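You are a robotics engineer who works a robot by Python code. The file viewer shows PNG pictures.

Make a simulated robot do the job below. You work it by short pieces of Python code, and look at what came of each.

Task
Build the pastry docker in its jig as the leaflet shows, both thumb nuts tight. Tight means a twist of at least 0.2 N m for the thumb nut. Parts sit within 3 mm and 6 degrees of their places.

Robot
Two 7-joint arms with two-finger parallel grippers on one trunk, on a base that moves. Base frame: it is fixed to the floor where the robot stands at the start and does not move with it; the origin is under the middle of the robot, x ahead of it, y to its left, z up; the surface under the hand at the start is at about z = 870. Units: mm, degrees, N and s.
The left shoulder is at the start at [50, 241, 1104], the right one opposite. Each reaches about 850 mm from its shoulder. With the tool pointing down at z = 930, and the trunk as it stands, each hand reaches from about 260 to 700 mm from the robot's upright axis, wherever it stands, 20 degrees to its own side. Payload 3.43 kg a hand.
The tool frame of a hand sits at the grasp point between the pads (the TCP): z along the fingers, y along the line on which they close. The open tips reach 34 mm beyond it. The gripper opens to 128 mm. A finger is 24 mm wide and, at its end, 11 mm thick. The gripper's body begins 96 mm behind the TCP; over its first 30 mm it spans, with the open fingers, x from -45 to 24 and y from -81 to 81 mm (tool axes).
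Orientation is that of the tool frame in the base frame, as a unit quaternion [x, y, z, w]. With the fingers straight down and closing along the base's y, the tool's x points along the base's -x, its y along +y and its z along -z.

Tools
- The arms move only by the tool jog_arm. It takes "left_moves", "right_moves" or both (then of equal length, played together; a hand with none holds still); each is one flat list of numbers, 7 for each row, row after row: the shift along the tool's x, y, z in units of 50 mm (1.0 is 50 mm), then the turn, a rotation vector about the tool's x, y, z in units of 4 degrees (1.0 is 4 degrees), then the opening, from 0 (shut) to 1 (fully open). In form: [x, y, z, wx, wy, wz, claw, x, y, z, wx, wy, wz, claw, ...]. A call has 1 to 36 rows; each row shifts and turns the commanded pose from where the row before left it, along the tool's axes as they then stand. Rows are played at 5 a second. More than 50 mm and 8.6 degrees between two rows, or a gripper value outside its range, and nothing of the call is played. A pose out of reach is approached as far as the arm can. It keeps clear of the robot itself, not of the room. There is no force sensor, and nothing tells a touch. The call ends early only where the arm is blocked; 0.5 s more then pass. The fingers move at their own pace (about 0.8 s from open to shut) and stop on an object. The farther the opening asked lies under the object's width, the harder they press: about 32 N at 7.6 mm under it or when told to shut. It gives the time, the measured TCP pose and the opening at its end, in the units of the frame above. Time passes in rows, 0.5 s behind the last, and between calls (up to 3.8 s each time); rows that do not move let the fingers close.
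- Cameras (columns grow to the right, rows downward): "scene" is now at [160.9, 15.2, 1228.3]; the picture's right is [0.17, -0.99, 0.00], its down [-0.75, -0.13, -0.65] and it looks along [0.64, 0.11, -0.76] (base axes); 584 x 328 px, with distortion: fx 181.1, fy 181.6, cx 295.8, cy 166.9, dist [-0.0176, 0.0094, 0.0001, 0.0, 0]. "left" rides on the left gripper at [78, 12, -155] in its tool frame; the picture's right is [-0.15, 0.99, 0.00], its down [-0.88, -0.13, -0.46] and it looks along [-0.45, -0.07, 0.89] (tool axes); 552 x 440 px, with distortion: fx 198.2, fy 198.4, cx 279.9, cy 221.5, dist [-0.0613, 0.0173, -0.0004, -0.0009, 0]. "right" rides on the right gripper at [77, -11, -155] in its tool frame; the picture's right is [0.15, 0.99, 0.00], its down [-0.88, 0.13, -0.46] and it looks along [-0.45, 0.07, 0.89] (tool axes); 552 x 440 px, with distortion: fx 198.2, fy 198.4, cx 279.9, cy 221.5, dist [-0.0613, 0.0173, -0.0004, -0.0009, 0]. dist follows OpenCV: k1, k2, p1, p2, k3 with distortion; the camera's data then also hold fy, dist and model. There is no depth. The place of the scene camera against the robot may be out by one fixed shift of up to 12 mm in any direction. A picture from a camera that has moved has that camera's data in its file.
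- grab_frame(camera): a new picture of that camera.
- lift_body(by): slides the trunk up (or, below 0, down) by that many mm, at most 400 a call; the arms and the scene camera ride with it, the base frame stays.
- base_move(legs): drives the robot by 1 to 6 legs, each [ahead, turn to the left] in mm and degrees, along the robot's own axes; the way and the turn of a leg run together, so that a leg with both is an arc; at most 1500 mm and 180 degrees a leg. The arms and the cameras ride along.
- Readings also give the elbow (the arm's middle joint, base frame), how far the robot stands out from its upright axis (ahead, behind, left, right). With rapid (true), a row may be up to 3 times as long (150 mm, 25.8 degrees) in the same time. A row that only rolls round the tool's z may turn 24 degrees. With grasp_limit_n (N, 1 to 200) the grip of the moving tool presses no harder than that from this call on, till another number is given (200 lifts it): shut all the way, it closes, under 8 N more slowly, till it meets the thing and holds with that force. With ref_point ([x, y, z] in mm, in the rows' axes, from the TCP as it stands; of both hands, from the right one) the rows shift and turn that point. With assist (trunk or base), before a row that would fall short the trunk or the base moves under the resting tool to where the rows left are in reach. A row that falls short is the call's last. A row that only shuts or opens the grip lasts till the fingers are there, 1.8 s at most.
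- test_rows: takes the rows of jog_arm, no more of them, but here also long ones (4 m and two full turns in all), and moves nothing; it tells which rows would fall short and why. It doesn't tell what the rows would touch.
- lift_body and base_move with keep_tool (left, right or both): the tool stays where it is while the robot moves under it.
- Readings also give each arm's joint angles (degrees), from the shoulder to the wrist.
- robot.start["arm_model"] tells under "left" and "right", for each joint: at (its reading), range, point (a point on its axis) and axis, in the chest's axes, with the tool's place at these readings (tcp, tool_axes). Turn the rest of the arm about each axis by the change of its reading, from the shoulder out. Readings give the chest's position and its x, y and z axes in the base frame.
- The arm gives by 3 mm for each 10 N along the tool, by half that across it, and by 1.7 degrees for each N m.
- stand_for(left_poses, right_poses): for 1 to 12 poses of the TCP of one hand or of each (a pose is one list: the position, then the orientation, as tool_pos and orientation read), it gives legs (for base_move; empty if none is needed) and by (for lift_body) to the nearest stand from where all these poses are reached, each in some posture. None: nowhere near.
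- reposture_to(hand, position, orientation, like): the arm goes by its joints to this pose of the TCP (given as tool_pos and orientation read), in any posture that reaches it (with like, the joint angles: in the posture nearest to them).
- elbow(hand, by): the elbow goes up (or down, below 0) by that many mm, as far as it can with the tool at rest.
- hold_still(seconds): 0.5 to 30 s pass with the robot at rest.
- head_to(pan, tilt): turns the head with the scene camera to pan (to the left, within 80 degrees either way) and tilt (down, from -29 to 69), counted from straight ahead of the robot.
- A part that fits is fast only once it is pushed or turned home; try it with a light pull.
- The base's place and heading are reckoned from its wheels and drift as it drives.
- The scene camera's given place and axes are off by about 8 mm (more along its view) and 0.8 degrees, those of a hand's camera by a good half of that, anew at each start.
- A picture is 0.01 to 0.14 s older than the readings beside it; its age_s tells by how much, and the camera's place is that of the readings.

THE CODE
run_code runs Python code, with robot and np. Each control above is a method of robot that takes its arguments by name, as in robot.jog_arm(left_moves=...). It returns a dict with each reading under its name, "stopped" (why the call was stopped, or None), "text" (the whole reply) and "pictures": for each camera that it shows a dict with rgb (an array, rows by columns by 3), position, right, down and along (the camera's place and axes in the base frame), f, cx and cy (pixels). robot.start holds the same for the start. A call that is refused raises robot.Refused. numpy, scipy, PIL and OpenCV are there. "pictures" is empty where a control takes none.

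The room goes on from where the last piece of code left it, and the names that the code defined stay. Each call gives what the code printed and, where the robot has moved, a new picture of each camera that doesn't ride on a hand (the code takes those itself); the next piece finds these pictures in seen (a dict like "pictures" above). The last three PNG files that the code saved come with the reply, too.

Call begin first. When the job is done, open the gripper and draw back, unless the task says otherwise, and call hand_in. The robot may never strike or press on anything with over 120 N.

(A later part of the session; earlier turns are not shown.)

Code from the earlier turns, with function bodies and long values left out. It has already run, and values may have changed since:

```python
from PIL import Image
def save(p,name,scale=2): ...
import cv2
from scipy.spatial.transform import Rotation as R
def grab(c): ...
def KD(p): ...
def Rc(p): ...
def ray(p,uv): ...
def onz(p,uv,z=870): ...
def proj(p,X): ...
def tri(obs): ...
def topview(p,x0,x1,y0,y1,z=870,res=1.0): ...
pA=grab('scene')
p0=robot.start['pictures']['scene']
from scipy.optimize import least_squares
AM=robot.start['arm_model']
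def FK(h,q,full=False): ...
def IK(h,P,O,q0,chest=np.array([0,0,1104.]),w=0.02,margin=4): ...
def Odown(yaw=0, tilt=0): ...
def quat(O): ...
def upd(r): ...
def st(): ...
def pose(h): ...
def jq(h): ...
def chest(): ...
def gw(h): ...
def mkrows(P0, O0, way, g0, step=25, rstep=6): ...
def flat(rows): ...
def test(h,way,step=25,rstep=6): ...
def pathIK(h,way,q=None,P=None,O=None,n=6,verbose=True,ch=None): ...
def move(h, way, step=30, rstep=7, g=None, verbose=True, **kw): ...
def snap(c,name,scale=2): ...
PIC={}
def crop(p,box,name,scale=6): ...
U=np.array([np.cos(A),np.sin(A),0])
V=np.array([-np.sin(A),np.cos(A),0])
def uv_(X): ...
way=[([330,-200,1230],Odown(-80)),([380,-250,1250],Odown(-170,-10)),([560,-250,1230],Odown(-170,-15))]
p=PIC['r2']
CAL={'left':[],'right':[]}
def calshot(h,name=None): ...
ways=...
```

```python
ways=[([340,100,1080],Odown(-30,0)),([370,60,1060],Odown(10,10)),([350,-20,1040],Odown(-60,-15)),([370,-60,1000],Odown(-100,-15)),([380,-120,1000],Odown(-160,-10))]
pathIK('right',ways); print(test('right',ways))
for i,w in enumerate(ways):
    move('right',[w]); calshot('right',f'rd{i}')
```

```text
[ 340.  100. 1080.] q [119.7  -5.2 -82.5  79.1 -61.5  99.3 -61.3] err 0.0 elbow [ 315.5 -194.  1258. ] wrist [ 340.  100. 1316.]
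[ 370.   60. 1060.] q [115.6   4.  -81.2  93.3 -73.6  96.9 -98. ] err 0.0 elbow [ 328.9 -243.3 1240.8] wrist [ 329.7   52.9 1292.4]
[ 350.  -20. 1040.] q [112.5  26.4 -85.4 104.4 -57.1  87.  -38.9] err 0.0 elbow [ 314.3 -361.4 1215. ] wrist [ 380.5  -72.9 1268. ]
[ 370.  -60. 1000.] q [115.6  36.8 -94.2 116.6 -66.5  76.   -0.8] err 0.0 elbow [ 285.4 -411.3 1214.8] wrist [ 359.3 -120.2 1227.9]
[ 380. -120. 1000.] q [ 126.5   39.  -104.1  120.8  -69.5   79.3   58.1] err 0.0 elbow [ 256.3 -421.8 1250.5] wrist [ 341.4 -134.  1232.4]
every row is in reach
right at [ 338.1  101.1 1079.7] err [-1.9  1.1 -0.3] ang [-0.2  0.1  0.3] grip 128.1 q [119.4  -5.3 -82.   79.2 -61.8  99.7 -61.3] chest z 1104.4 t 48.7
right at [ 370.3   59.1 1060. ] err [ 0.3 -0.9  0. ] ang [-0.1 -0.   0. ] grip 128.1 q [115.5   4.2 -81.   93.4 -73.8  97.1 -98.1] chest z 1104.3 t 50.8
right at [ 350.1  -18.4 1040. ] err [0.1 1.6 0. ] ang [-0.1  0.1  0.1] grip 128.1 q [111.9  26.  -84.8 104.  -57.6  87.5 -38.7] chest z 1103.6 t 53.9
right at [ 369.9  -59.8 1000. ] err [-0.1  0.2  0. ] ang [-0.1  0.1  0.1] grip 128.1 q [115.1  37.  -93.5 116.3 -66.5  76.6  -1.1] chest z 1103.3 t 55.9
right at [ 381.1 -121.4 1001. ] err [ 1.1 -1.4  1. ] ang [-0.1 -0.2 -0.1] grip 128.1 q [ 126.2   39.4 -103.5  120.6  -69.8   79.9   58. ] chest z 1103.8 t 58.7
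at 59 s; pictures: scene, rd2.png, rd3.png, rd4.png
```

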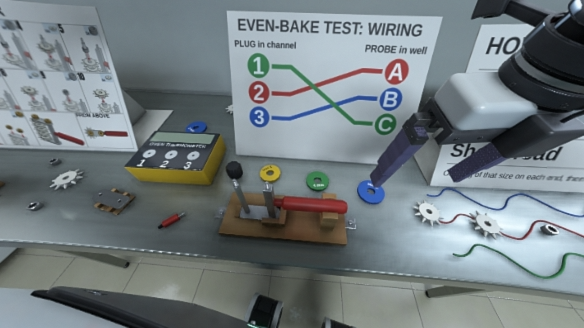

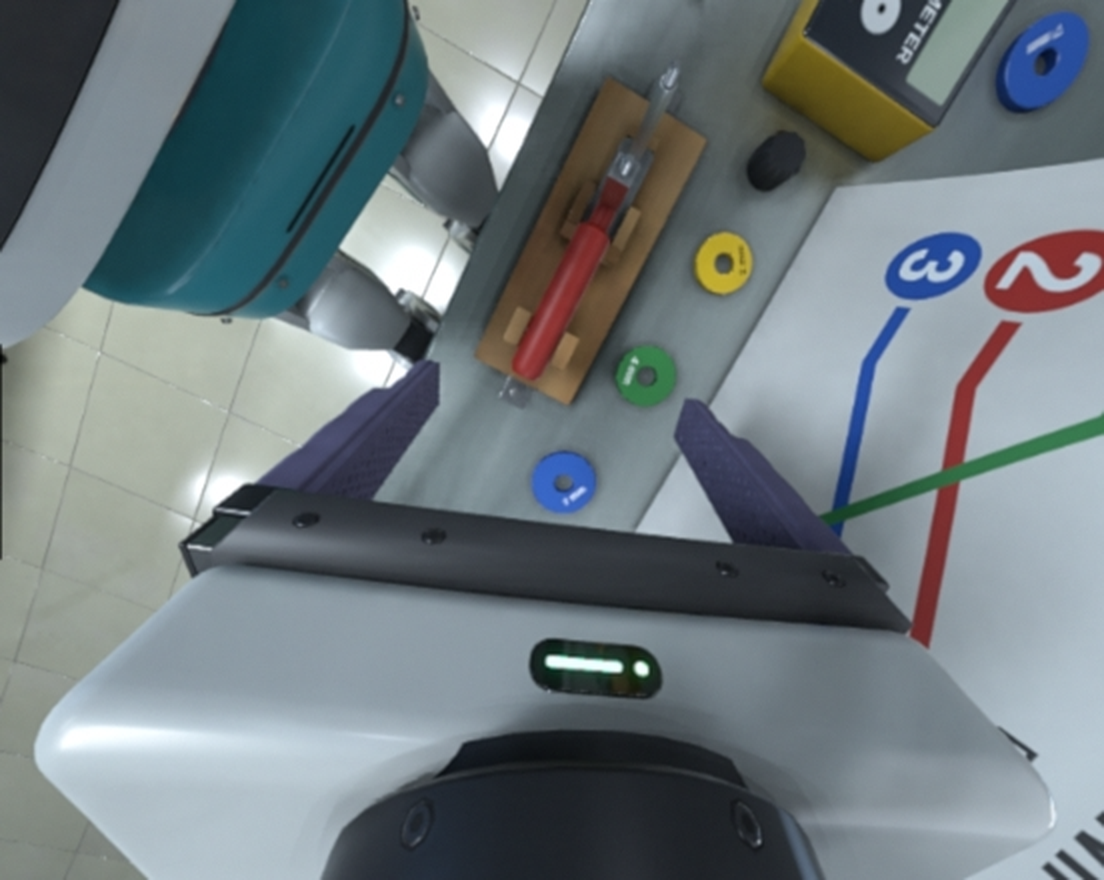

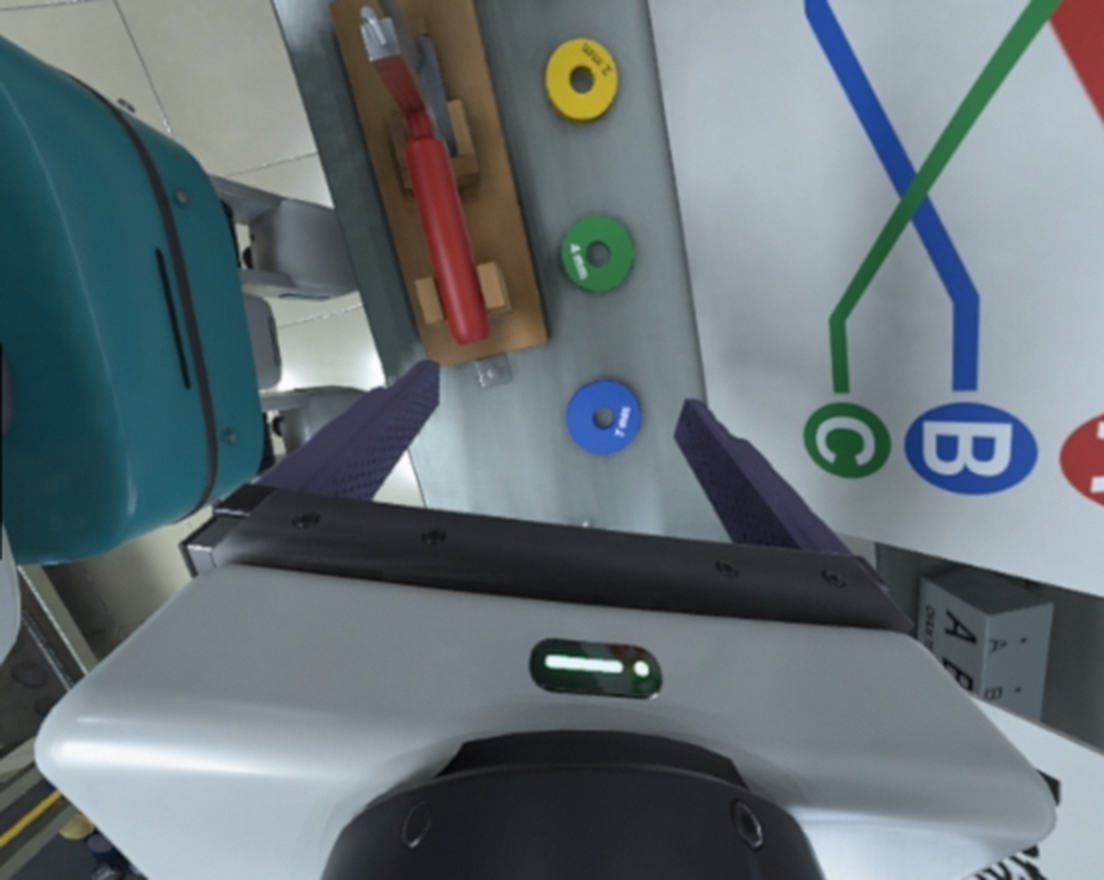

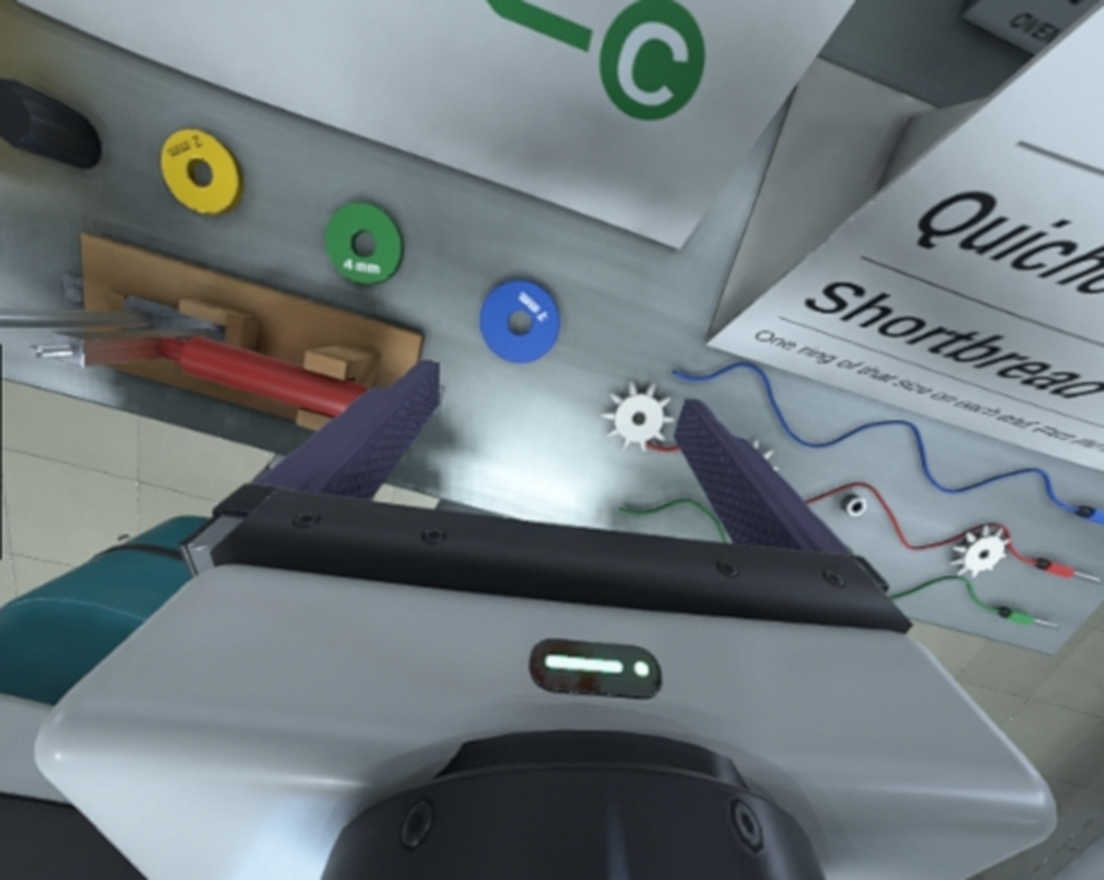

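```python
move('right',[([380,-300,1060],Odown(-170,-10))]); calshot('right','re')
ways=[([290,330,1100],Odown(190,-15)),([300,180,1090],Odown(190,-10)),([310,200,1080],Odown(140,0)),([300,220,1080],Odown(100,-15)),([340,120,1080],Odown(60,0)),([340,140,1080],Odown(10,10)),([340,60,1080],Odown(100,-15)),([330,60,1080],Odown(160,-20)),([290,300,1010],Odown(120,-20))]
pathIK('left',ways); t=test('left',ways); print(t)
if 'every' in t:
  for i,w in enumerate(ways):
    move('left',[w]); calshot('left',f'lc{i}' if i in(1,3,8) else None)
```

```text
right at [ 378.5 -300.4 1060.2] err [-1.5 -0.4  0.2] ang [ 0.4 -0.1  0.4] grip 128.1 q [ 134.    68.2 -102.6  117.5  -68.6   99.6   40.1] chest z 1103.7 t 61.0
[ 290.  330. 1100.] q [ 22.3 119.   18.4 129.2 -53.3  92.   51.8] err 0.0 elbow [   8.4  509.2 1255.1] wrist [ 229.8  319.3 1328. ]
[ 300.  180. 1090.] q [ -5.1 143.   46.1 126.5 -38.6  76.1  68.4] err 0.0 elbow [  86.6  416.2 1357.7] wrist [ 259.6  172.8 1322.4]
[ 310.  200. 1080.] q [-19.9 135.2  53.5 120.4 -42.   86.9  18.2] err 0.0 elbow [ 140.2  448.1 1317.2] wrist [ 310.  200. 1316.]
[ 300.  220. 1080.] q [-23.  114.9  59.5 125.1 -45.   87.9 -22.8] err 0.0 elbow [ 116.6  515.  1234.5] wrist [ 289.4  280.1 1308. ]
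[ 340.  120. 1080.] q [-53.7 143.   90.  111.9 -54.7  98.1 -42.3] err 4.8 elbow [ 259.3  411.7 1257.6] wrist [ 338.   127.3 1315.1]
[ 340.  140. 1080.] q [-53.9 140.3  94.3 119.3 -62.1  99.6 -87.8] err 4.0 elbow [ 252.3  423.8 1253. ] wrist [ 299.6  132.9 1312.4]
[ 340.   60. 1080.] q [-53.8 143.   90.  114.3 -54.4  82.1  -0.3] err 3.0 elbow [ 259.7  411.7 1257. ] wrist [ 328.6  123.4 1307.3]
[ 330.   60. 1080.] q [-46.  143.   90.  126.5 -65.   81.2  70.7] err 15.2 elbow [ 237.   411.7 1284. ] wrist [ 253.1  111.9 1299.6]
[ 290.  300. 1010.] q [-55.8  85.9  88.6 135.2 -62.4  94.7 -12.8] err 0.0 elbow [  48.5  551.8 1102. ] wrist [ 249.6  369.9 1231.8]
left hand would fall short: row 8 (row 8: joint 2 at its end (1 is at the shoulder); short by 3.0 mm and 5.0 degrees; another posture of the arm reaches the last pose; with assist the robot looks for a place from which the rows are in reach)
at 61 s; pictures: scene, re.png
```

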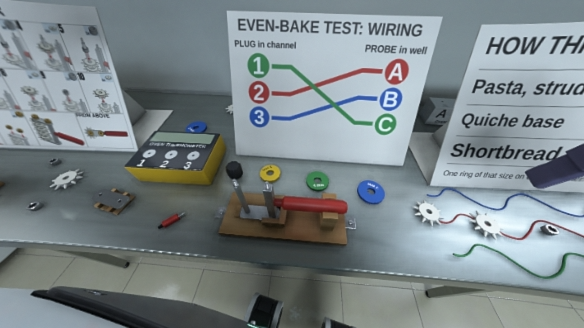

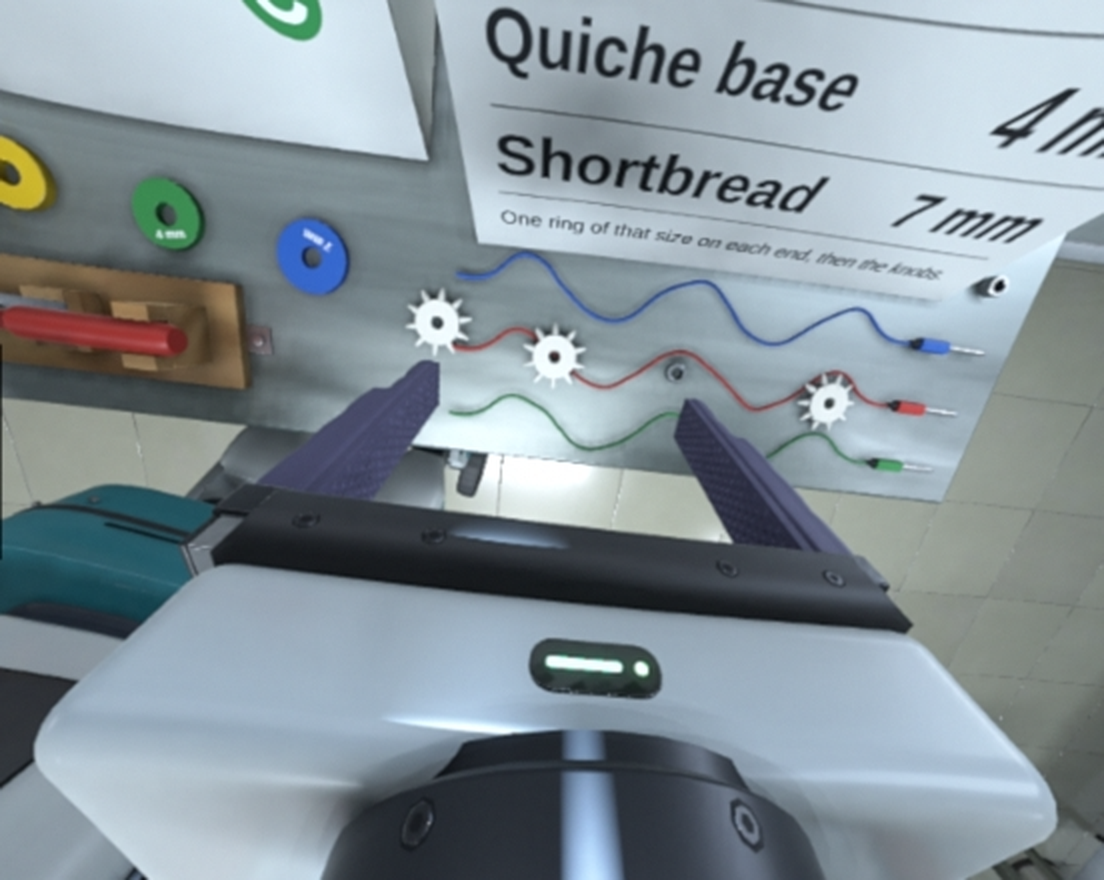

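```python
def multiIK(h,P,O,n=40,ch=None,seed=0):
    rng=np.random.default_rng(seed); rg=np.array(AM[h]['range']); out=[]
    ch=chest() if ch is None else ch
    for i in range(n):
        q0=rng.uniform(rg[:,0]+10,rg[:,1]-10)
        q,e,ea=IK(h,np.array(P,float),O,q0,ch,w=0.005)
        if e<1 and ea<0.5:
            out.append((min(np.min(q-rg[:,0]),np.min(rg[:,1]-q)),q,FK(h,q,True)[2][3]+ch))
    out.sort(key=lambda x:-x[0]); return out
for m,q,el in multiIK('left',[320,400,1200],Odown(150))[:14]: print(round(m,1),q,el)
print(pose('left'),jq('left'))
```

```text
7.1 [  6.3 135.4  17.8  90.9 -41.5 107.9 -16.1] [  44.2  454.6 1329.4]
4.0 [  4.1 131.3  23.9  90.9 -44.7 111.  -12.6] [  53.3  468.6 1315.2]
4.0 [ 162.3  -19.   119.1   90.9 -155.2  -96.2   93.3] [ 150.4  156.9 1385.3]
4.0 [  4.1 131.3  23.9  90.9 -44.7 111.  -12.6] [  53.3  468.6 1315.2]
4.0 [162.2 -19.  119.1  90.9  24.8  96.3 -86.7] [ 150.5  156.9 1385.3]
4.0 [   8.7  143.     8.3   90.9  144.4 -102.9  157.3] [  32.1  425.4 1353.2]
4.0 [   8.7  143.     8.3   90.9  144.4 -102.9  157.3] [  32.1  425.4 1353.2]
4.0 [  4.1 131.3  23.9  90.9 -44.7 111.  -12.6] [  53.3  468.6 1315.2]
4.0 [   4.1  131.3   23.9   90.9  135.3 -111.   167.4] [  53.4  468.7 1315.2]
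4.0 [  8.7 143.    8.3  90.9 -35.6 102.9 -22.6] [  32.1  425.4 1353.2]
4.0 [  4.1 131.3  23.9  90.9 -44.7 111.  -12.6] [  53.3  468.6 1315.3]
4.0 [  4.1 131.3  23.9  90.9 -44.7 111.  -12.6] [  53.3  468.6 1315.3]
4.0 [   4.1  131.3   23.9   90.9  135.3 -111.   167.4] [  53.4  468.7 1315.2]
4.0 [ 162.3  -19.   119.1   90.9 -155.2  -96.2   93.3] [ 150.4  156.9 1385.3]
(array([ 327.4,  420.7, 1228. ]), array([[ 1. ,  0.2,  0.3],
       [ 0.2, -1. ,  0. ],
       [ 0.3, -0. , -1. ]])) [ 13.6 127.4  23.9  93.8 -52.3 105.9  26.9]
at 61 s; pictures: none, as the robot has not moved
```

```python
ways=ways[:7]+[([290,300,1080],Odown(120,-20)),([290,300,1010],Odown(140,-20))]
t=test('left',ways); print(t)
if 'every' in t:
  for i,w in enumerate(ways):
    move('left',[w]); calshot('left',f'lc{i}' if i in(1,3,8) else None)
```

```text
every row is in reach
left at [ 291.9  327.7 1099.2] err [ 1.9 -2.3 -0.8] ang [ 0.3 -0.1 -0. ] grip 127.9 q [ 23.6 123.9  14.6 129.7 -51.5  87.3  49.6] chest z 1105.3 t 63.1
left at [ 298.1  181.  1091.1] err [-1.9  1.   1.1] ang [-0.1  0.1  0. ] grip 127.9 q [ -7.9 140.8  49.8 126.6 -40.4  78.4  71.1] chest z 1104.8 t 65.0
left at [ 311.   200.7 1079.4] err [ 1.   0.7 -0.6] ang [0.  0.4 0.1] grip 127.9 q [-25.3 133.   59.6 120.  -44.4  90.1  21.3] chest z 1104.1 t 67.5
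left at [ 300.2  218.8 1081.2] err [ 0.2 -1.2  1.2] ang [ 0.2  0.2 -0.3] grip 127.9 q [-28.6 114.2  65.9 124.8 -46.2  89.8 -21.2] chest z 1104.2 t 69.8
left at [ 341.6  119.4 1079.6] err [ 1.6 -0.6 -0.4] ang [ 0.   0.2 -0.3] grip 127.9 q [-40.6 146.1  74.3 110.5 -47.7  89.9 -49.5] chest z 1103.0 t 72.1
left at [ 339.7  140.3 1079.9] err [-0.3  0.3 -0.1] ang [-0.1 -0.   0. ] grip 127.9 q [-43.9 140.1  83.1 119.8 -58.3  92.6 -91.8] chest z 1105.1 t 74.6
left at [ 339.    61.2 1081. ] err [-1.   1.2  1. ] ang [0.2 0.  0.1] grip 127.9 q [-36.2 146.   69.9 114.  -42.8  71.2 -10.2] chest z 1105.0 t 78.2
left at [ 288.7  300.6 1077.8] err [-1.3  0.6 -2.2] ang [-0.3 -0.2 -0.1] grip 127.9 q [-16.6  93.6  60.6 127.1 -53.3 101.2  -9.8] chest z 1102.4 t 81.0
left at [ 291.1  299.7 1010.7] err [ 1.1 -0.3  0.7] ang [-0.4 -0.1  0. ] grip 127.9 q [-18.7  84.1  56.2 139.9 -67.4  97.6  11.4] chest z 1102.4 t 82.5
at 83 s; pictures: scene, lc1.png, lc3.png, lc8.png
```

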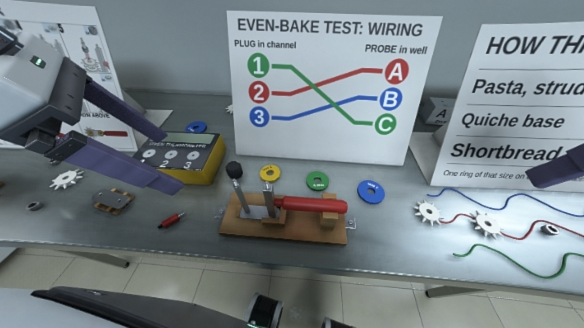

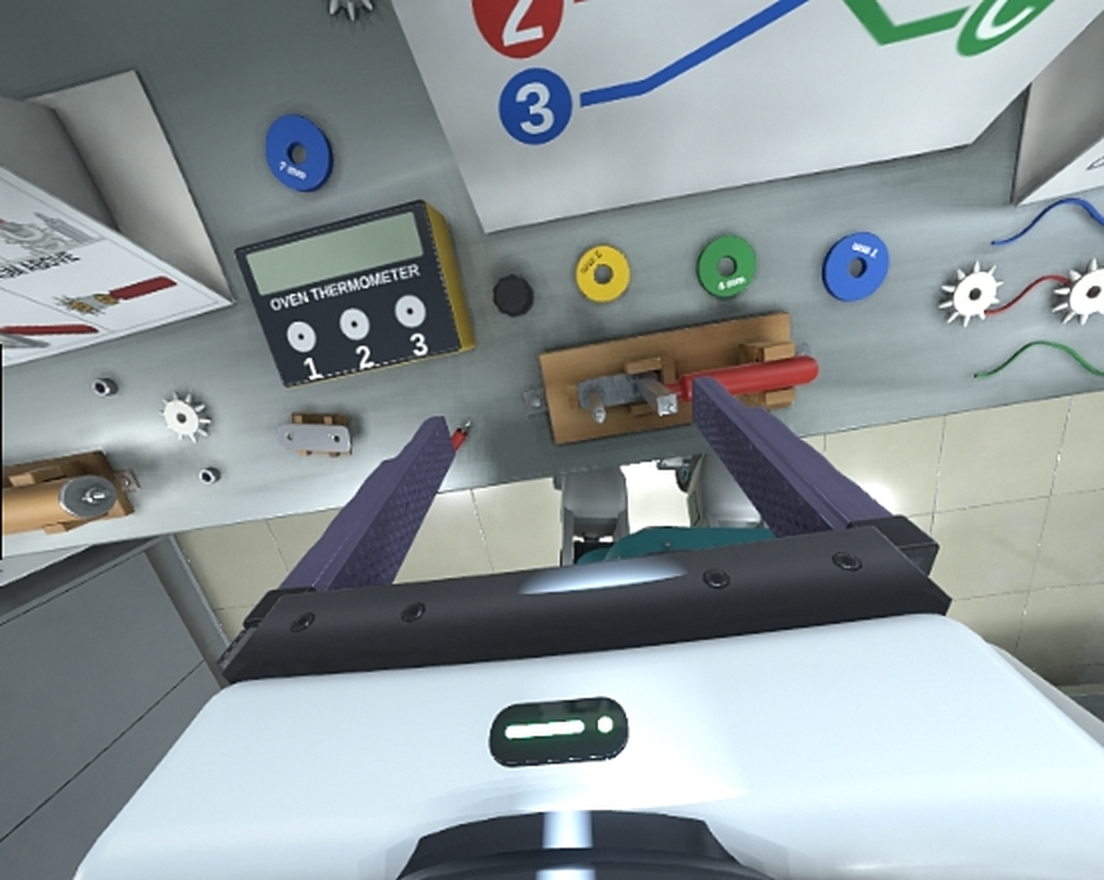

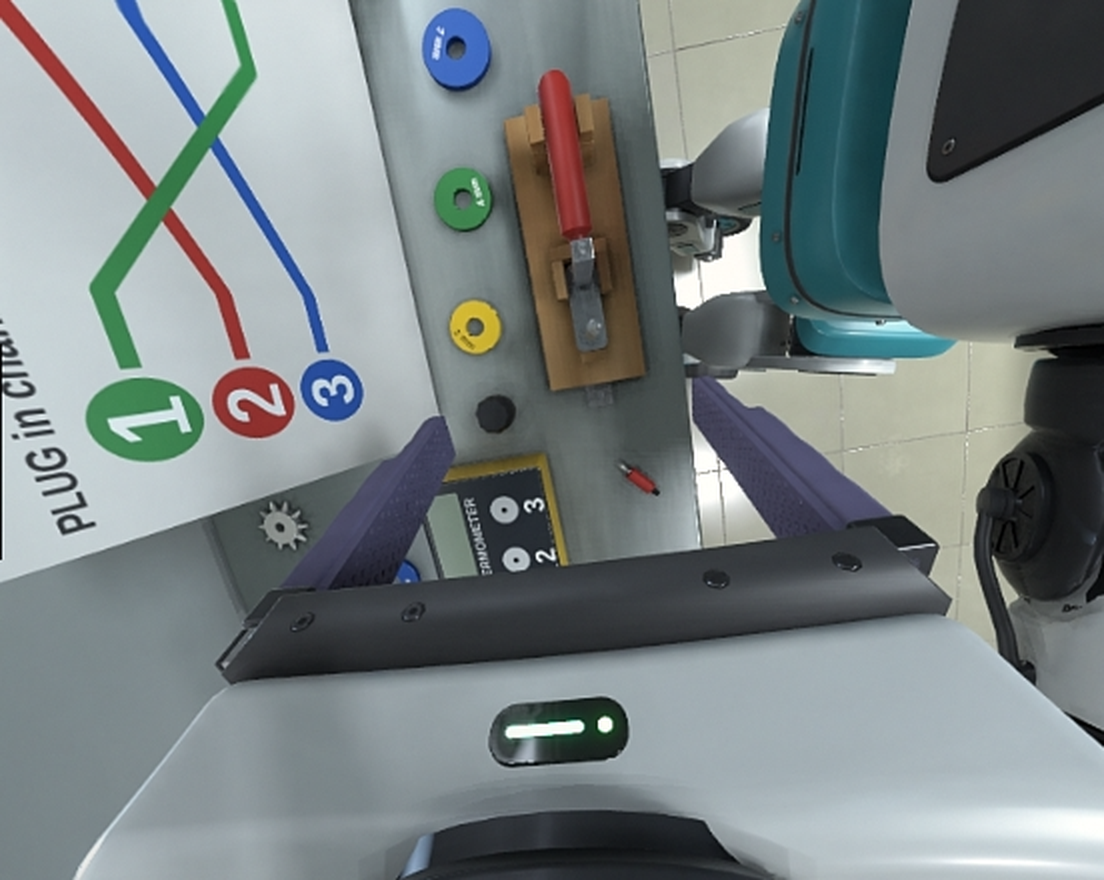

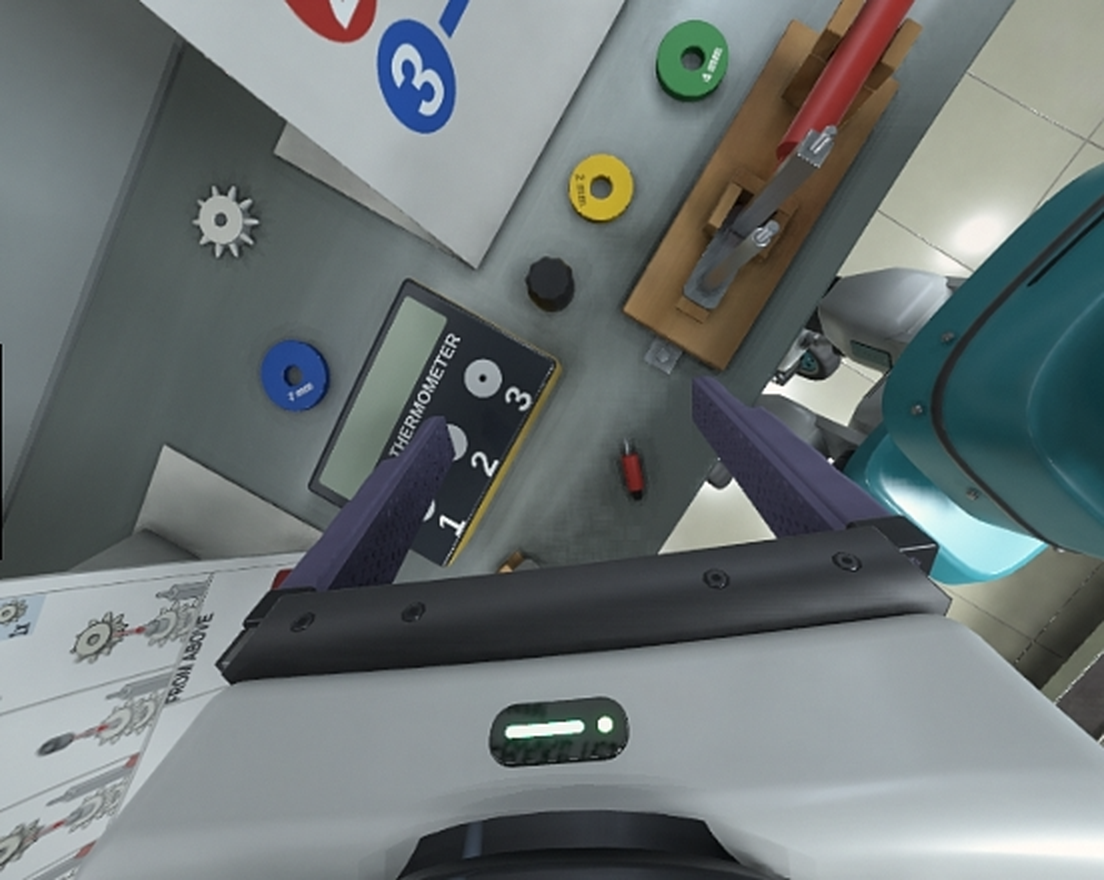

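```python
from scipy import ndimage as ndi
CL=CAL['left']; CR=CAL['right']
def T2(*obs): return tri([(p,np.array(uv)/2-0.25) for p,uv in obs])
LM={}
for n,obs in dict(Y=[(CL[1],(602,273)),(CL[3],(475,327)),(CL[8],(601,187))],G=[(CL[1],(727,266)),(CL[3],(463,199)),(CL[8],(692,61))],B=[(CL[1],(856,266)),(CL[3],(456,48))],B2=[(CL[1],(299,153)),(CL[8],(294,375))],
   s3=[(CL[1],(409,311)),(CL[3],(504,510)),(CL[8],(483,378))],s2=[(CL[1],(354,324)),(CL[3],(515,559))],s1=[(CL[1],(301,337)),(CR[1],(82,212))],
   c3=[(CL[1],(535,106)),(CL[3],(331,390)),(CL[8],(416,76))],c2=[(CL[3],(254,402)),(CR[3],(958,304))],c1=[(CL[3],(145,419)),(p0,(705/1.5,213/1.5))],cC=[(CR[1],(831,141)),(CR[2],(878,419)),(CR[7],(847,440))],cB=[(CR[2],(964,427)),(CR[7],(970,448))]).items():
    X,e=T2(*obs); LM[n]=X; print(n,X,e)
```

```text
Y [390.1 152.8 872.9] [4.64, 4.73, 0.37]
G [401.6  39.5 867.9] [5.6, 5.45, 0.28]
B [407.7 -82.6 865.5] [5.27, 5.27]
B2 [487.8 423.3 864.9] [2.11, 2.11]
s3 [352.5 311.5 925.5] [4.3, 3.84, 0.83]
s2 [341.1 353.3 935.1] [3.66, 3.66]
s1 [338.8 396.2 935.3] [8.28, 8.28]
c3 [482.7 207.8 956.2] [4.29, 4.21, 0.55]
c2 [511.5 217.  999. ] [0.72, 0.72]
c1 [ 525.1  212.8 1067.7] [10.11, 10.11]
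cC [542.4 -75.3 955.1] [3.94, 2.55, 1.89]
cB [ 564.7  -67.9 1003.1] [0.71, 0.71]
at 83 s; pictures: none, as the robot has not moved
```

```python
def projm(p,P):
    c=(np.asarray(P,float)-np.array(p['position']))@Rc(p)
    n=c[...,:2]/c[...,2:3]; r2=(n**2).sum(-1); k1,k2,p1,p2,k3=p['dist']
    f=1+k1*r2+k2*r2**2+k3*r2**3
    xd=n[...,0]*f+2*p1*n[...,0]*n[...,1]+p2*(r2+2*n[...,0]**2); yd=n[...,1]*f+p1*(r2+2*n[...,1]**2)+2*p2*n[...,0]*n[...,1]
    u=xd*p['f']+p['cx']; v=yd*p['fy']+p['cy']; u=np.where(c[...,2]<1,-100,u)
    return np.stack([u,v],-1)
def patch(p,X,e1,e2,half,res):
    s=np.arange(-half,half+1e-6,res); a,b=np.meshgrid(s,s)
    P=X+a[...,None]*e1+b[...,None]*e2
    uv=projm(p,P).astype('f4')
    H,W=p['rgb'].shape[:2]
    ok=(uv[...,0]>2)&(uv[...,0]<W-2)&(uv[...,1]>1)&(uv[...,1]<H-2)
    return cv2.remap(p['rgb'].astype('f4'),uv[...,0],uv[...,1],cv2.INTER_CUBIC),ok,P
Z=np.array([0,0,1.]); tiltv=np.cos(np.radians(25))*Z+np.sin(np.radians(25))*U
def score(im,col):
    r,g,b=im[...,0],im[...,1],im[...,2]; s=r+g+b+20
    return {'Y':(r+g)/2-b,'G':g-(r+b)/2,'B':b-(r+g)/2,'R':r-(g+b)/2,'W':s/3}[col]
LMD=dict(Y=('Y',U,V,24),G=('G',U,V,26),B=('B',U,V,29),B2=('B',U,V,29),s1=('W',U,V,13),s2=('W',U,V,13),s3=('W',U,V,13),c3=('B',V,tiltv,24),c2=('R',V,tiltv,24),c1=('G',V,tiltv,24),cC=('G',V,tiltv,24),cB=('B',V,tiltv,24))
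def findlm(p,n,X=None):
    col,e1,e2,rad=LMD[n]; X=LM[n] if X is None else X
    im,ok,P=patch(p,X,e1,e2,rad+20,0.4)
    if ok.mean()<0.5: return None
    sc=score(im,col); c=sc.shape[0]//2; rr=np.hypot(*np.meshgrid(np.arange(sc.shape[0])-c,np.arange(sc.shape[0])-c))*0.4
    hi=np.percentile(sc[rr<rad],75); lo=np.percentile(sc[(rr>rad)],30)
    if hi-lo<15: return None
    m=(sc>(hi+lo)/2)&ok
    lab,k=ndi.label(m); 
    if k==0: return None
    cnt=np.bincount(lab[rr<rad].ravel(),minlength=k+1); cnt[0]=0; m=ndi.binary_fill_holes(lab==cnt.argmax())
    if (ndi.binary_dilation(m,iterations=3)&~ok).any(): return None
    cs,_=cv2.findContours(m.astype('u1'),cv2.RETR_EXTERNAL,cv2.CHAIN_APPROX_NONE); cc=cs[0][:,0].astype('f4')
    if len(cc)<20: return None
    (ex,ey),(a,b),ang=cv2.fitEllipse(cc)
    t=np.radians(ang); d=(cc-[ex,ey])@np.array([[np.cos(t),-np.sin(t)],[np.sin(t),np.cos(t)]]); err=(np.hypot(d[:,0]/(a/2),d[:,1]/(b/2))-1)*(a+b)/4*0.4
    if err.std()>0.5 or abs((a+b)/4*0.4-rad)>0.25*rad: return None
    Xc=X+(ex-c)*0.4*e1+(ey-c)*0.4*e2
    return projm(p,Xc),(a*0.2,b*0.2)
def corr(p,x):
    q=dict(p); M=Rc(p); q['position']=np.array(p['position'])+M@x[:3]; M2=M@R.from_rotvec(x[3:6],degrees=True).as_matrix()
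    q['right'],q['down'],q['along']=M2.T; return q
HE={'left':np.zeros(6),'right':np.zeros(6),'scene':np.zeros(6)}
def collect():
    OB=[]
    for h in('left','right'):
        for i,p in enumerate(CAL[h]):
            for n in LMD:
                f=findlm(corr(p,HE[h]),n)
                if f: OB.append((h,i,n,f[0],f[1]))
    return OB
def BA(OB,perview=0):
    names=sorted({o[2] for o in OB}); views=sorted({o[:2] for o in OB})
    def unpack(x): return {'left':x[:6],'right':x[6:12]},{n:x[12+3*k:15+3*k] for k,n in enumerate(names)},x[12+3*len(names):].reshape(-1,6)
    def f(x):
        he,L,pv=unpack(x); cams={v:corr(CAL[v[0]][v[1]],he[v[0]]+(pv[k] if perview else 0)) for k,v in enumerate(views)}
        r=np.concatenate([projm(cams[(h,i)],L[n])-uv for h,i,n,uv,_ in OB])/0.2
        return np.r_[r,x[:12]/np.tile([5,5,5,1,1,1],2),(pv/np.array([.4,.4,.4,.08,.08,.08])).ravel()]
    x0=np.r_[HE['left'],HE['right'],np.concatenate([LM[n] for n in names]),np.zeros(6*len(views) if perview else 0)]
    s=least_squares(f,x0,loss='soft_l1',f_scale=2)
    he,L,pv=unpack(s.x); HE.update(he); LM.update(L)
    res=s.fun[:2*len(OB)].reshape(-1,2)*0.2
    cov=np.linalg.inv(s.jac.T@s.jac)
    return res,pv,np.sqrt(np.diag(cov))
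np.set_printoptions(precision=2)
for it in range(2):
    OB=collect(); res,pv,sd=BA(OB); print(len(OB),np.sqrt((res**2).mean()),HE)
res,pv,sd=BA(OB,1); print(np.sqrt((res**2).mean()),HE,sd[:12]); print(pv)
for n in LM: print(n,LM[n],[o for o in [np.round(np.mean([o[4] for o in OB if o[2]==n],0),1)]],sum(o[2]==n for o in OB))
```

```text
113 0.33689854110444073 {'left': array([-1.59, -0.79, -6.83,  0.28, -0.7 ,  0.42]), 'right': array([-2.14,  7.57, -8.78, -0.27,  0.47, -0.15]), 'scene': array([0., 0., 0., 0., 0., 0.])}
113 0.3381763133405712 {'left': array([-1.58, -0.78, -6.81,  0.28, -0.7 ,  0.42]), 'right': array([-2.18,  7.56, -8.78, -0.27,  0.47, -0.15]), 'scene': array([0., 0., 0., 0., 0., 0.])}
0.07236448271534862 {'left': array([-2.  , -1.11, -6.52,  0.24, -0.66,  0.41]), 'right': array([-1.35,  6.79, -8.77, -0.37,  0.36, -0.18]), 'scene': array([0., 0., 0., 0., 0., 0.])} [0.41 0.59 1.14 0.07 0.07 0.08 0.36 0.61 1.13 0.08 0.06 0.07]
[[ 0.14 -0.17  0.33 -0.   -0.03  0.03]
 [-0.13 -0.66  0.57  0.08 -0.06  0.04]
 [-0.22  0.07 -0.    0.01  0.01 -0.05]
 [ 0.06  0.2  -0.2  -0.05  0.   -0.01]
 [ 0.08 -0.1  -0.    0.01  0.    0.05]
 [ 0.01  0.03 -0.53  0.02  0.02  0.04]
 [ 0.09  0.33 -0.08 -0.05  0.03 -0.04]
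 [-0.31 -0.19  0.24 -0.01 -0.08  0.02]
 [ 0.25  0.39 -0.33 -0.01  0.1  -0.08]
 [-0.01 -0.07  0.3  -0.01  0.04  0.02]
 [ 0.57  0.05 -0.41  0.    0.08 -0.  ]
 [ 0.09  0.11  0.1  -0.02  0.    0.05]
 [-0.04 -0.03 -0.05  0.03 -0.01  0.01]
 [-0.31 -0.45 -0.48  0.09  0.03 -0.09]
 [-0.1   0.21  0.51 -0.08 -0.08 -0.05]
 [ 0.13 -0.08  0.01 -0.02  0.01  0.02]
 [-0.13  0.5  -0.05 -0.04 -0.04 -0.  ]
 [-0.04 -0.14  0.13  0.01  0.01  0.04]
 [-0.1  -0.04 -0.1   0.02 -0.04 -0.01]]
Y [394.77 153.1  879.4 ] [array([23.6, 24. ])] 18
G [404.46  42.07 879.74] [array([25.4, 25.8])] 19
B [408.05 -76.83 879.54] [array([28.6, 29. ])] 13
B2 [491.44 422.52 880.35] [array([28.4, 29.8])] 7
s3 [359.05 312.74 928.13] [array([12.4, 12.5])] 12
s2 [348.51 361.53 928.  ] [array([12.3, 12.5])] 8
s1 [337.98 410.38 927.86] [array([12.4, 12.6])] 7
c3 [486.67 206.96 961.46] [array([23.5, 25.1])] 13
c2 [ 513.01  212.14 1008.19] [array([23.7, 24.6])] 4
c1 [ 539.28  217.33 1055.04] [array([23.7, 24.4])] 2
cC [541.99 -81.17 961.32] [array([23.3, 25.1])] 6
cB [ 567.84  -75.67 1008.87] [array([23.3, 24.7])] 4
at 83 s; pictures: none, as the robot has not moved
```

```python
def cam(h,name=None,scale=2):
    p=corr(grab(h),HE[h]); 
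    if h!='scene': p['tool']=pose(h)
    if name: PIC[name]=p
    return p
def vview(p,X,half,res,up=Z):
    # virtual camera looking straight at X; returns picture + its axes
    d=np.array(X,float)-p['position']; d/=np.linalg.norm(d)
    e1=np.cross(d,up); e1/=np.linalg.norm(e1); e2=np.cross(d,e1)
    im,ok,P=patch(p,np.array(X,float),e1,e2,half,res); return np.clip(im,0,255).astype('u1'),e1,e2
def tile(ims,name,cols=None):
    cols=cols or len(ims); h=max(i.shape[0] for i in ims); w=max(i.shape[1] for i in ims); rows=-(-len(ims)//cols)
    out=np.zeros((rows*h,cols*w,3),'u1')
    for k,i in enumerate(ims): out[(k//cols)*h:(k//cols)*h+i.shape[0],(k%cols)*w:(k%cols)*w+i.shape[1]]=i
    Image.fromarray(out).save(name+'.png')
cl=[corr(p,HE['left']) for p in CL]; cr=[corr(p,HE['right']) for p in CR]
print('axle tip',T2((cl[8],(768,234)),(cr[6],(672,68)),(cl[3],(595,328)),(cr[3],(577,267))))
print('post tip',T2((cl[8],(826,135)),(cr[8],(37,349)),(cr[7],(367,12))))
print('jig corners',T2((cl[8],(624,311)),(cl[3],(551,389)),(cr[3],(627,232)),(cl[1],(541,353))),T2((cl[3],(645,377)),(cr[3],(523,215)),(cl[1],(556,444))))
print('sign corner',T2((cl[8],(477,269)),(cl[1],(487,232)),(cr[3],(758,219)),(cr[1],(341,177))))
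print('leaf foot',T2((cl[8],(163,446)),(cl[1],(135,70))))
```

```text
axle tip (array([286.91, 158.56, 986.46]), [0.54, 1.23, 0.98, 2.32])
post tip (array([297.09, 110.91, 990.87]), [0.45, 0.83, 0.44])
jig corners (array([322.05, 209.15, 881.47]), [0.98, 0.71, 1.4, 1.38]) (array([236.72, 192.67, 893.69]), [1.75, 0.84, 1.21])
sign corner (array([427.03, 258.61, 880.51]), [0.77, 1.89, 1.68, 1.3])
leaf foot (array([549.7 , 551.36, 880.71]), [1.07, 1.07])
at 83 s; pictures: none, as the robot has not moved
```

```python
AX=np.array([287,158.5,985.]); PO=np.array([297,111,985.])
w1=[([285,260,1010],Odown(110,-35))]
w2=[([280,200,985],Odown(110,-45))]
pathIK('left',w1+w2); print(test('left',w1+w2))
move('left',w1); a=cam('left','j1'); move('left',w2); b=cam('left','j2'); save(b,'j2.png',2)
tile([vview(a,(AX+PO)/2-[0,0,25],70,0.2)[0],vview(b,(AX+PO)/2-[0,0,25],70,0.2)[0]],'jz')
```

```text
[ 285.  260. 1010.] q [-17.77  75.3   51.4  137.55 -59.48  90.34 -22.25] err 0.0 elbow [  43.32  545.12 1038.12] wrist [ 238.67  387.19 1203.32]
[280. 200. 985.] q [ -4.07  66.52  30.19 140.   -65.41  83.7  -21.92] err 21.7 elbow [ 59.96 529.65 987.23] wrist [ 252.44  372.37 1156.39]
left hand would fall short: row 2 (row 2: joint 4 at its end (1 is at the shoulder); short by 22.0 mm and 3.0 degrees; the last pose is in reach with the trunk moved by -50.0 mm; with assist the robot looks for a place from which the rows are in reach)
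left at [ 283.5  260.4 1010.8] err [-1.5  0.4  0.8] ang [ 0.14 -0.02  0.18] grip 127.9 q [-23.6  76.3  56.  137.7 -59.4  88.7 -23. ] chest z 1104.4 t 84.4
left at [283.7 217.9 990.8] err [ 3.7 17.9  5.8] ang [ 2.99  1.12 -0.05] grip 127.9 q [-25.1  72.8  50.2 144.  -63.3  77.8 -22.1] chest z 1104.4 t 85.3
at 85 s; pictures: scene, j2.png, jz.png
```

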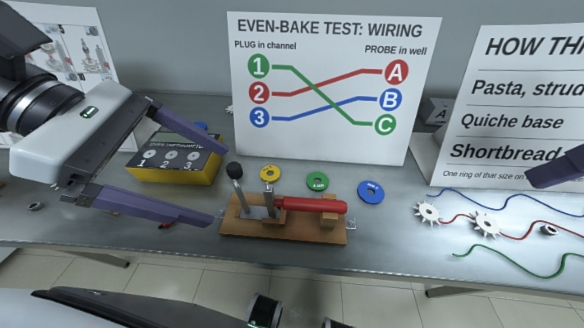

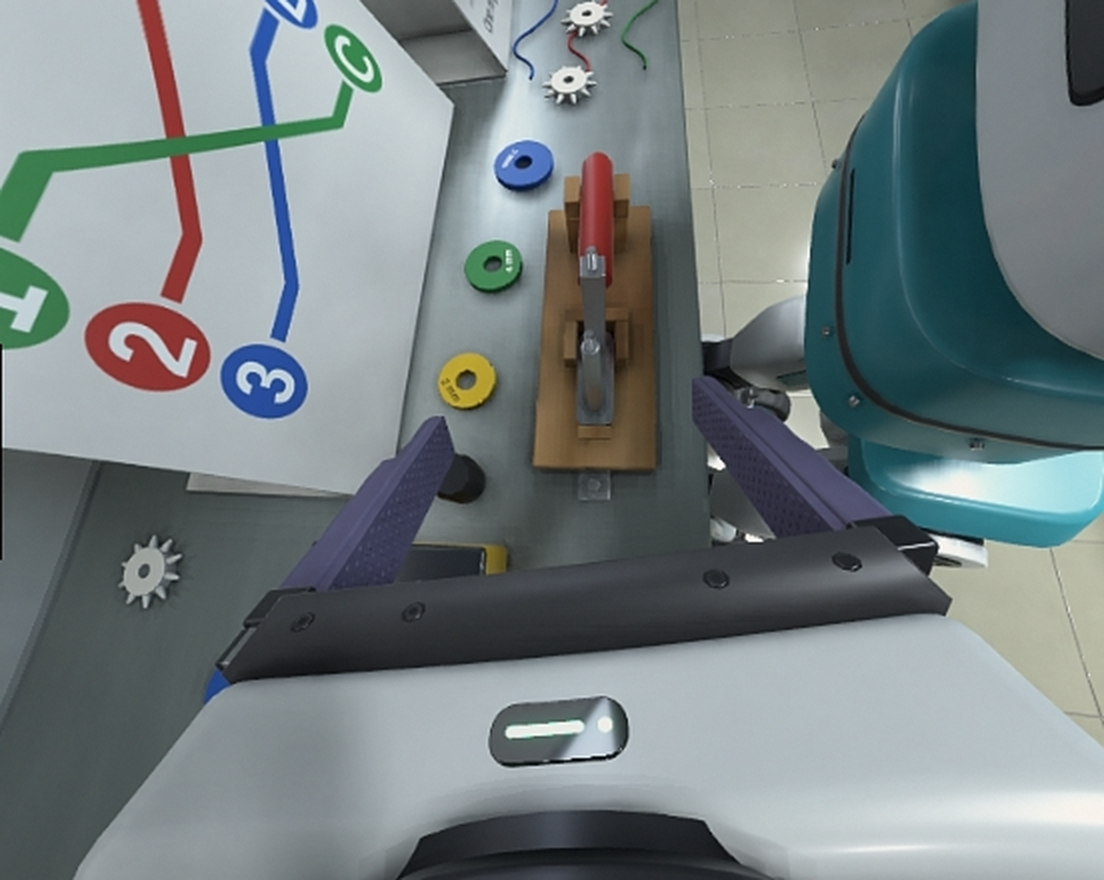

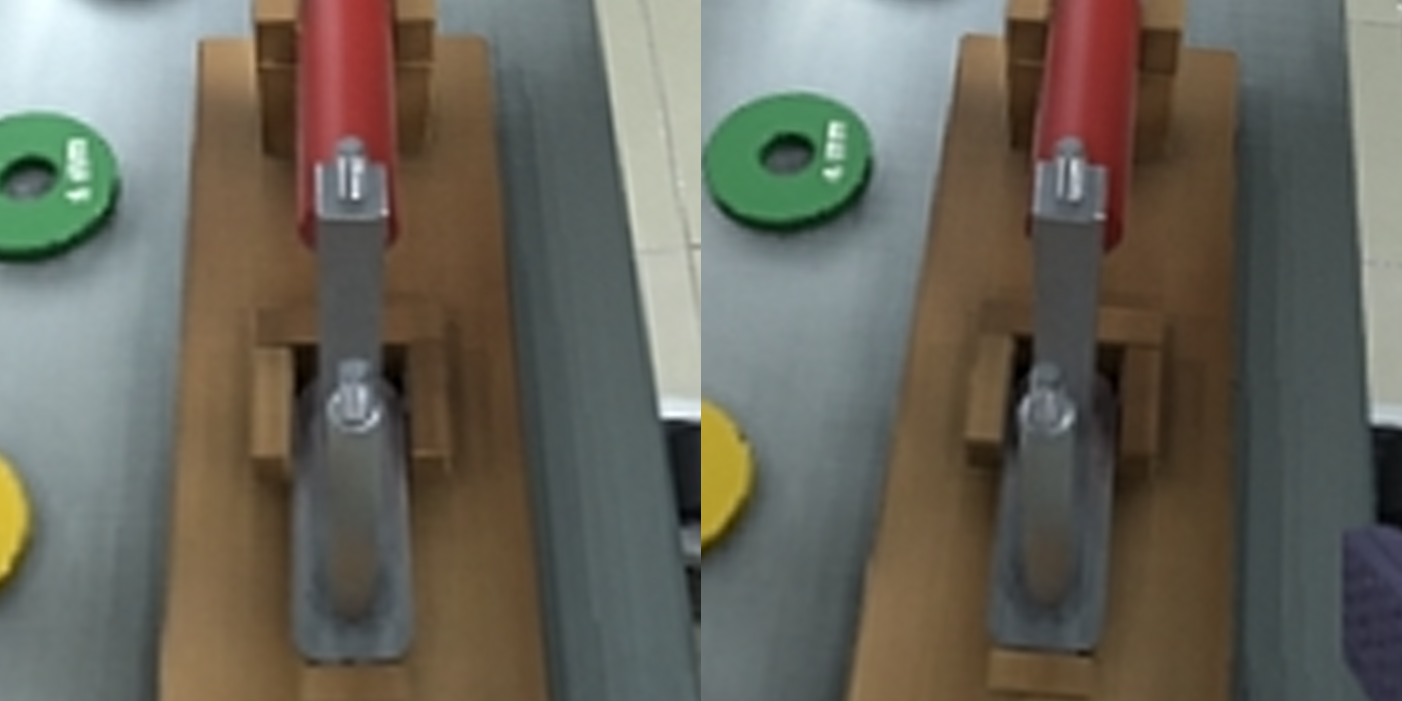

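```python
move('left',[([290,330,1100],Odown(150,-20))])
for k in ['l0','l1','l2','l3','l4','l5']: PIC[k]=corr(PIC[k],HE['left'])
for k in ['r1','r2']: PIC[k]=corr(PIC[k],HE['right'])
def Tn(*obs):
    X,e=tri([(PIC[k] if isinstance(k,str) else k,(np.array(uv)+0.5)/s-0.5) for k,s,uv in obs]); return X,uv_(X),e
print('leaf TL',Tn(('l1',2,(32,182)),('l2',3,(404,310))))
print('leaf TR',Tn(('l1',2,(710,33)),('l2',3,(1316,134)),('l5',3,(497,576))))
print('leaf BR',Tn(('l1',2,(681,421)),('l0',2,(487,266)),('l5',3,(712,688)),(cl[1],2,(234,302))))
print('leaf BL',Tn(('l1',2,(317,476)),('l0',2,(258,444))))
print('wir TL',Tn(('l5',3,(1076,436)),(p0,3,(594,50))))
print('thick TL',Tn(('r2',3,(707,447)),(p0,3,(1328,75))))
print('thick BL',Tn(('r2',3,(747,657)),('r1',3,(811,424)),(cr[9],2,(478,243)),(cr[8],2,(706,343))))
print('thick BR',Tn(('r1',3,(1272,478)),(cr[9],2,(941,301)),('r2',3,(1190,697))))
print('sp far',Tn(('r1',3,(1308,466)),(cr[9],2,(995,286))))
print('table corner FR',Tn(('r1',3,(1281,685)),(cr[9],2,(941,501)),(cr[8],2,(1057,654))))
ZT=876
for k,s,pts in [('l5',3,dict(nut=(367,493),back1=(400,393),back2=(1300,196),back3=(850,283),footL=(250,587),footR=(655,483))),('r2',3,dict(nut=(1159,417),corner=(1365,345),back=(720,225),back2=(300,150),footR=(1222,493),footL=(763,437))),('l1',2,dict(FLcorner=(124,671),back=(900,152)))]:
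    for n,uv in pts.items():
        X=onz(PIC[k],(np.array(uv)+.5)/s-.5,ZT); print(k,n,X,uv_(X))
for uv in [(325,865),(1258,848)]: X=onz(p0,np.array(uv)/3,0); print('leg',X,uv_(X))
```

```text
left at [ 288.6  326.7 1100.1] err [-1.4 -3.3  0.1] ang [-0.09  0.11 -0.04] grip 127.9 q [-14.6  93.2  66.2 128.1 -58.  107.1  20.3] chest z 1104.4 t 87.3
leaf TL (array([ 411.65,  953.06, 1135.77]), array([ 573.92,  865.1 , 1135.77]), [0.45, 0.45])
leaf TR (array([ 512.05,  545.49, 1135.71]), array([ 600.55,  446.2 , 1135.71]), [0.43, 0.82, 0.43])
leaf BR (array([366.7 , 511.08, 877.32]), array([451.41, 438.06, 877.32]), [1.84, 1.07, 1.99, 1.37])
leaf BL (array([265.09, 925.47, 864.87]), array([424.79, 863.9 , 864.87]), [1.25, 1.25])
wir TL (array([ 579.03,  287.25, 1149.81]), array([ 620.75,  180.17, 1149.81]), [4.7, 4.7])
thick TL (array([ 605.56, -177.36, 1148.65]), array([ 564.58, -281.79, 1148.65]), [1.62, 1.62])
thick BL (array([ 461.63, -206.61,  877.48]), array([ 417.74, -285.09,  877.48]), [0.98, 1.51, 0.55, 1.1])
thick BR (array([ 558.1 , -628.97,  870.11]), array([ 437.9 , -717.86,  870.11]), [2.92, 4.02, 2.01])
sp far (array([ 574.78, -640.95,  895.28]), array([ 452.2 , -732.61,  895.28]), [1.17, 1.17])
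table corner FR (array([ 382.22, -744.9 ,  875.99]), array([ 244.27, -800.81,  875.99]), [2.08, 1.81, 2.1])
l5 nut [542.54 823.02 876.  ] [679.71 713.94 876.  ]
l5 back1 [626.03 775.1  876.  ] [753.4  651.99 876.  ]
l5 back2 [775.52  48.34 876.  ] [771.82 -89.75 876.  ]
l5 back3 [707.6  389.86 876.  ] [765.45 258.39 876.  ]
l5 footL [454.37 963.66 876.  ] [617.83 867.97 876.  ]
l5 footR [552.32 555.23 876.  ] [641.92 448.65 876.  ]
r2 nut [ 780.87 -485.98  876.  ] [ 682.47 -616.57  876.  ]
r2 corner [ 903.69 -642.81  876.  ] [ 775.57 -792.68  876.  ]
r2 back [794.74 -81.7  876.  ] [ 767.71 -221.15  876.  ]
r2 back2 [739.75 241.22 876.  ] [770.78 106.41 876.  ]
r2 footR [ 741.82 -570.49  876.  ] [ 629.07 -692.84  876.  ]
r2 footL [ 648.96 -163.3   876.  ] [ 609.78 -275.64  876.  ]
l1 FLcorner [  19.93 1104.59  876.  ] [ 215.22 1083.61  876.  ]
l1 back [738.48 253.99 876.  ] [771.79 119.2  876.  ]
leg [ 126.47 1092.01    0.  ] [ 317.85 1052.36    0.  ]
leg [ 446.4  -664.36    0.  ] [ 321.7  -732.91    0.  ]
at 87 s; pictures: scene
```

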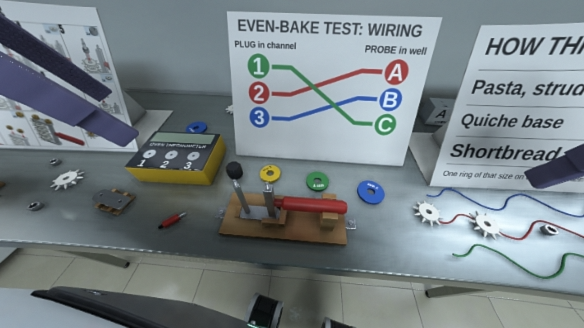

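```python
CS=[]
move('left',[([260,480,1150],Odown(150,-10))])
for pan,tilt in [(15,50),(30,35),(0,40),(-15,45),(20,60),(10,25)]:
    robot.head_to(pan=pan,tilt=tilt); CS.append(grab('scene'))
def fitscene():
    ob=[]
    for i,p in enumerate(CS):
        for n in LMD:
            f=findlm(scorr(p),n)
            if f: ob.append((i,n,f[0]))
    def f(x): return np.r_[np.concatenate([projm(scorr(CS[i],x),LM[n])-uv for i,n,uv in ob])/0.2,x/np.array([8,8,8,1,1,1,8,8,8])]
    s=least_squares(f,SE,loss='soft_l1',f_scale=2); print(len(ob),s.x,np.sqrt((s.fun[:-9]**2).mean())*0.2); return s.x
SE=np.zeros(9)
def scorr(p,x=None):
    x=SE if x is None else x
    q=corr(p,x[:6]); q['position']=q['position']+x[6:9]; return q
for i in range(2): SE=fitscene()
print('tv corner',Tn((scorr(pA),3,(735,55)),('l2',3,(546,72))))
save(CS[-1],'s.png',3)
# the screen's lower edge from two planes
def plane_of(p,a,b):
    d=ray(p,[a,b]); n=np.cross(d[0],d[1]); n/=np.linalg.norm(n); return n,n@p['position']
n1,d1=plane_of(PIC['l5'],(0,70),(288,0)); n2,d2=plane_of(scorr(pA),(245,18.3),(420,23))
for v in (800,500): X=np.linalg.solve(np.array([n1,n2,V]),[d1,d2,v]); print('tv edge',uv_(X))
```

```text
STOPPED: stopped in row 6 (left hand): the arm was blocked; the commanded pose is now the measured one
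time_s: 90.2
left_tool_pos: [272.7, 424.4, 1126.6]
left_orientation: [0.956, -0.257, 0.139, 0.036]
left_grip_width: 127.9
left_joint angles: [-67.6, 81.3, 116.4, 119.6, -64.3, 116.3, 0.2]
left_elbow: [20.8, 548.3, 1142.4]
right_tool_pos: [378.6, -300.2, 1060.2]
right_orientation: [0.992, 0.085, 0.088, -0.01]
right_grip_width: 128.1
right_joint angles: [120.4, 71.4, -93.9, 122.2, -74.9, 98.1, 42.3]
right_elbow: [152.6, -531.1, 1203.0]
left joints allow a turn about the tool's z of: [0.0, 0.0]
trunk travel left (down, up): [-317.0, 84.0]
robot x, y, heading: [0.6, 1.5, -0.1]
stands out: [445.0, 280.0, 610.0, 592.0]
chest position: [0.4, 0.9, 1144.7]
chest axes: [[1.0, 0.0, 0.0], [0.0, 1.0, 0.0], [0.0, 0.0, 1.0]]
head pan, tilt: [15.0, 50.1]
stopped in row 6 (left hand): the arm was blocked; the commanded pose is now the measured one
left at [ 272.7  424.4 1126.6] err [ 12.7 -55.6 -23.4] ang [-3.13 -5.71 -0.08] grip 127.9 q [-67.6  81.3 116.4 119.6 -64.3 116.3   0.2] chest z 1144.7 t 90.2
58 [-1.54  1.22 14.21 -0.16 -0.1  -0.78 -7.5  -1.34 -0.24] 0.08853055807209492
67 [-1.76  0.91 14.2  -0.19 -0.09 -0.78 -7.4  -1.43 -0.34] 0.09601019525012296
tv corner (array([ 561.6 ,  925.2 , 1221.81]), array([ 716.57,  811.13, 1221.81]), [2.55, 2.55])
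tv edge [ 718.91  800.   1223.34]
tv edge [ 723.19  500.   1223.48]
at 98 s; pictures: scene, s.png
```

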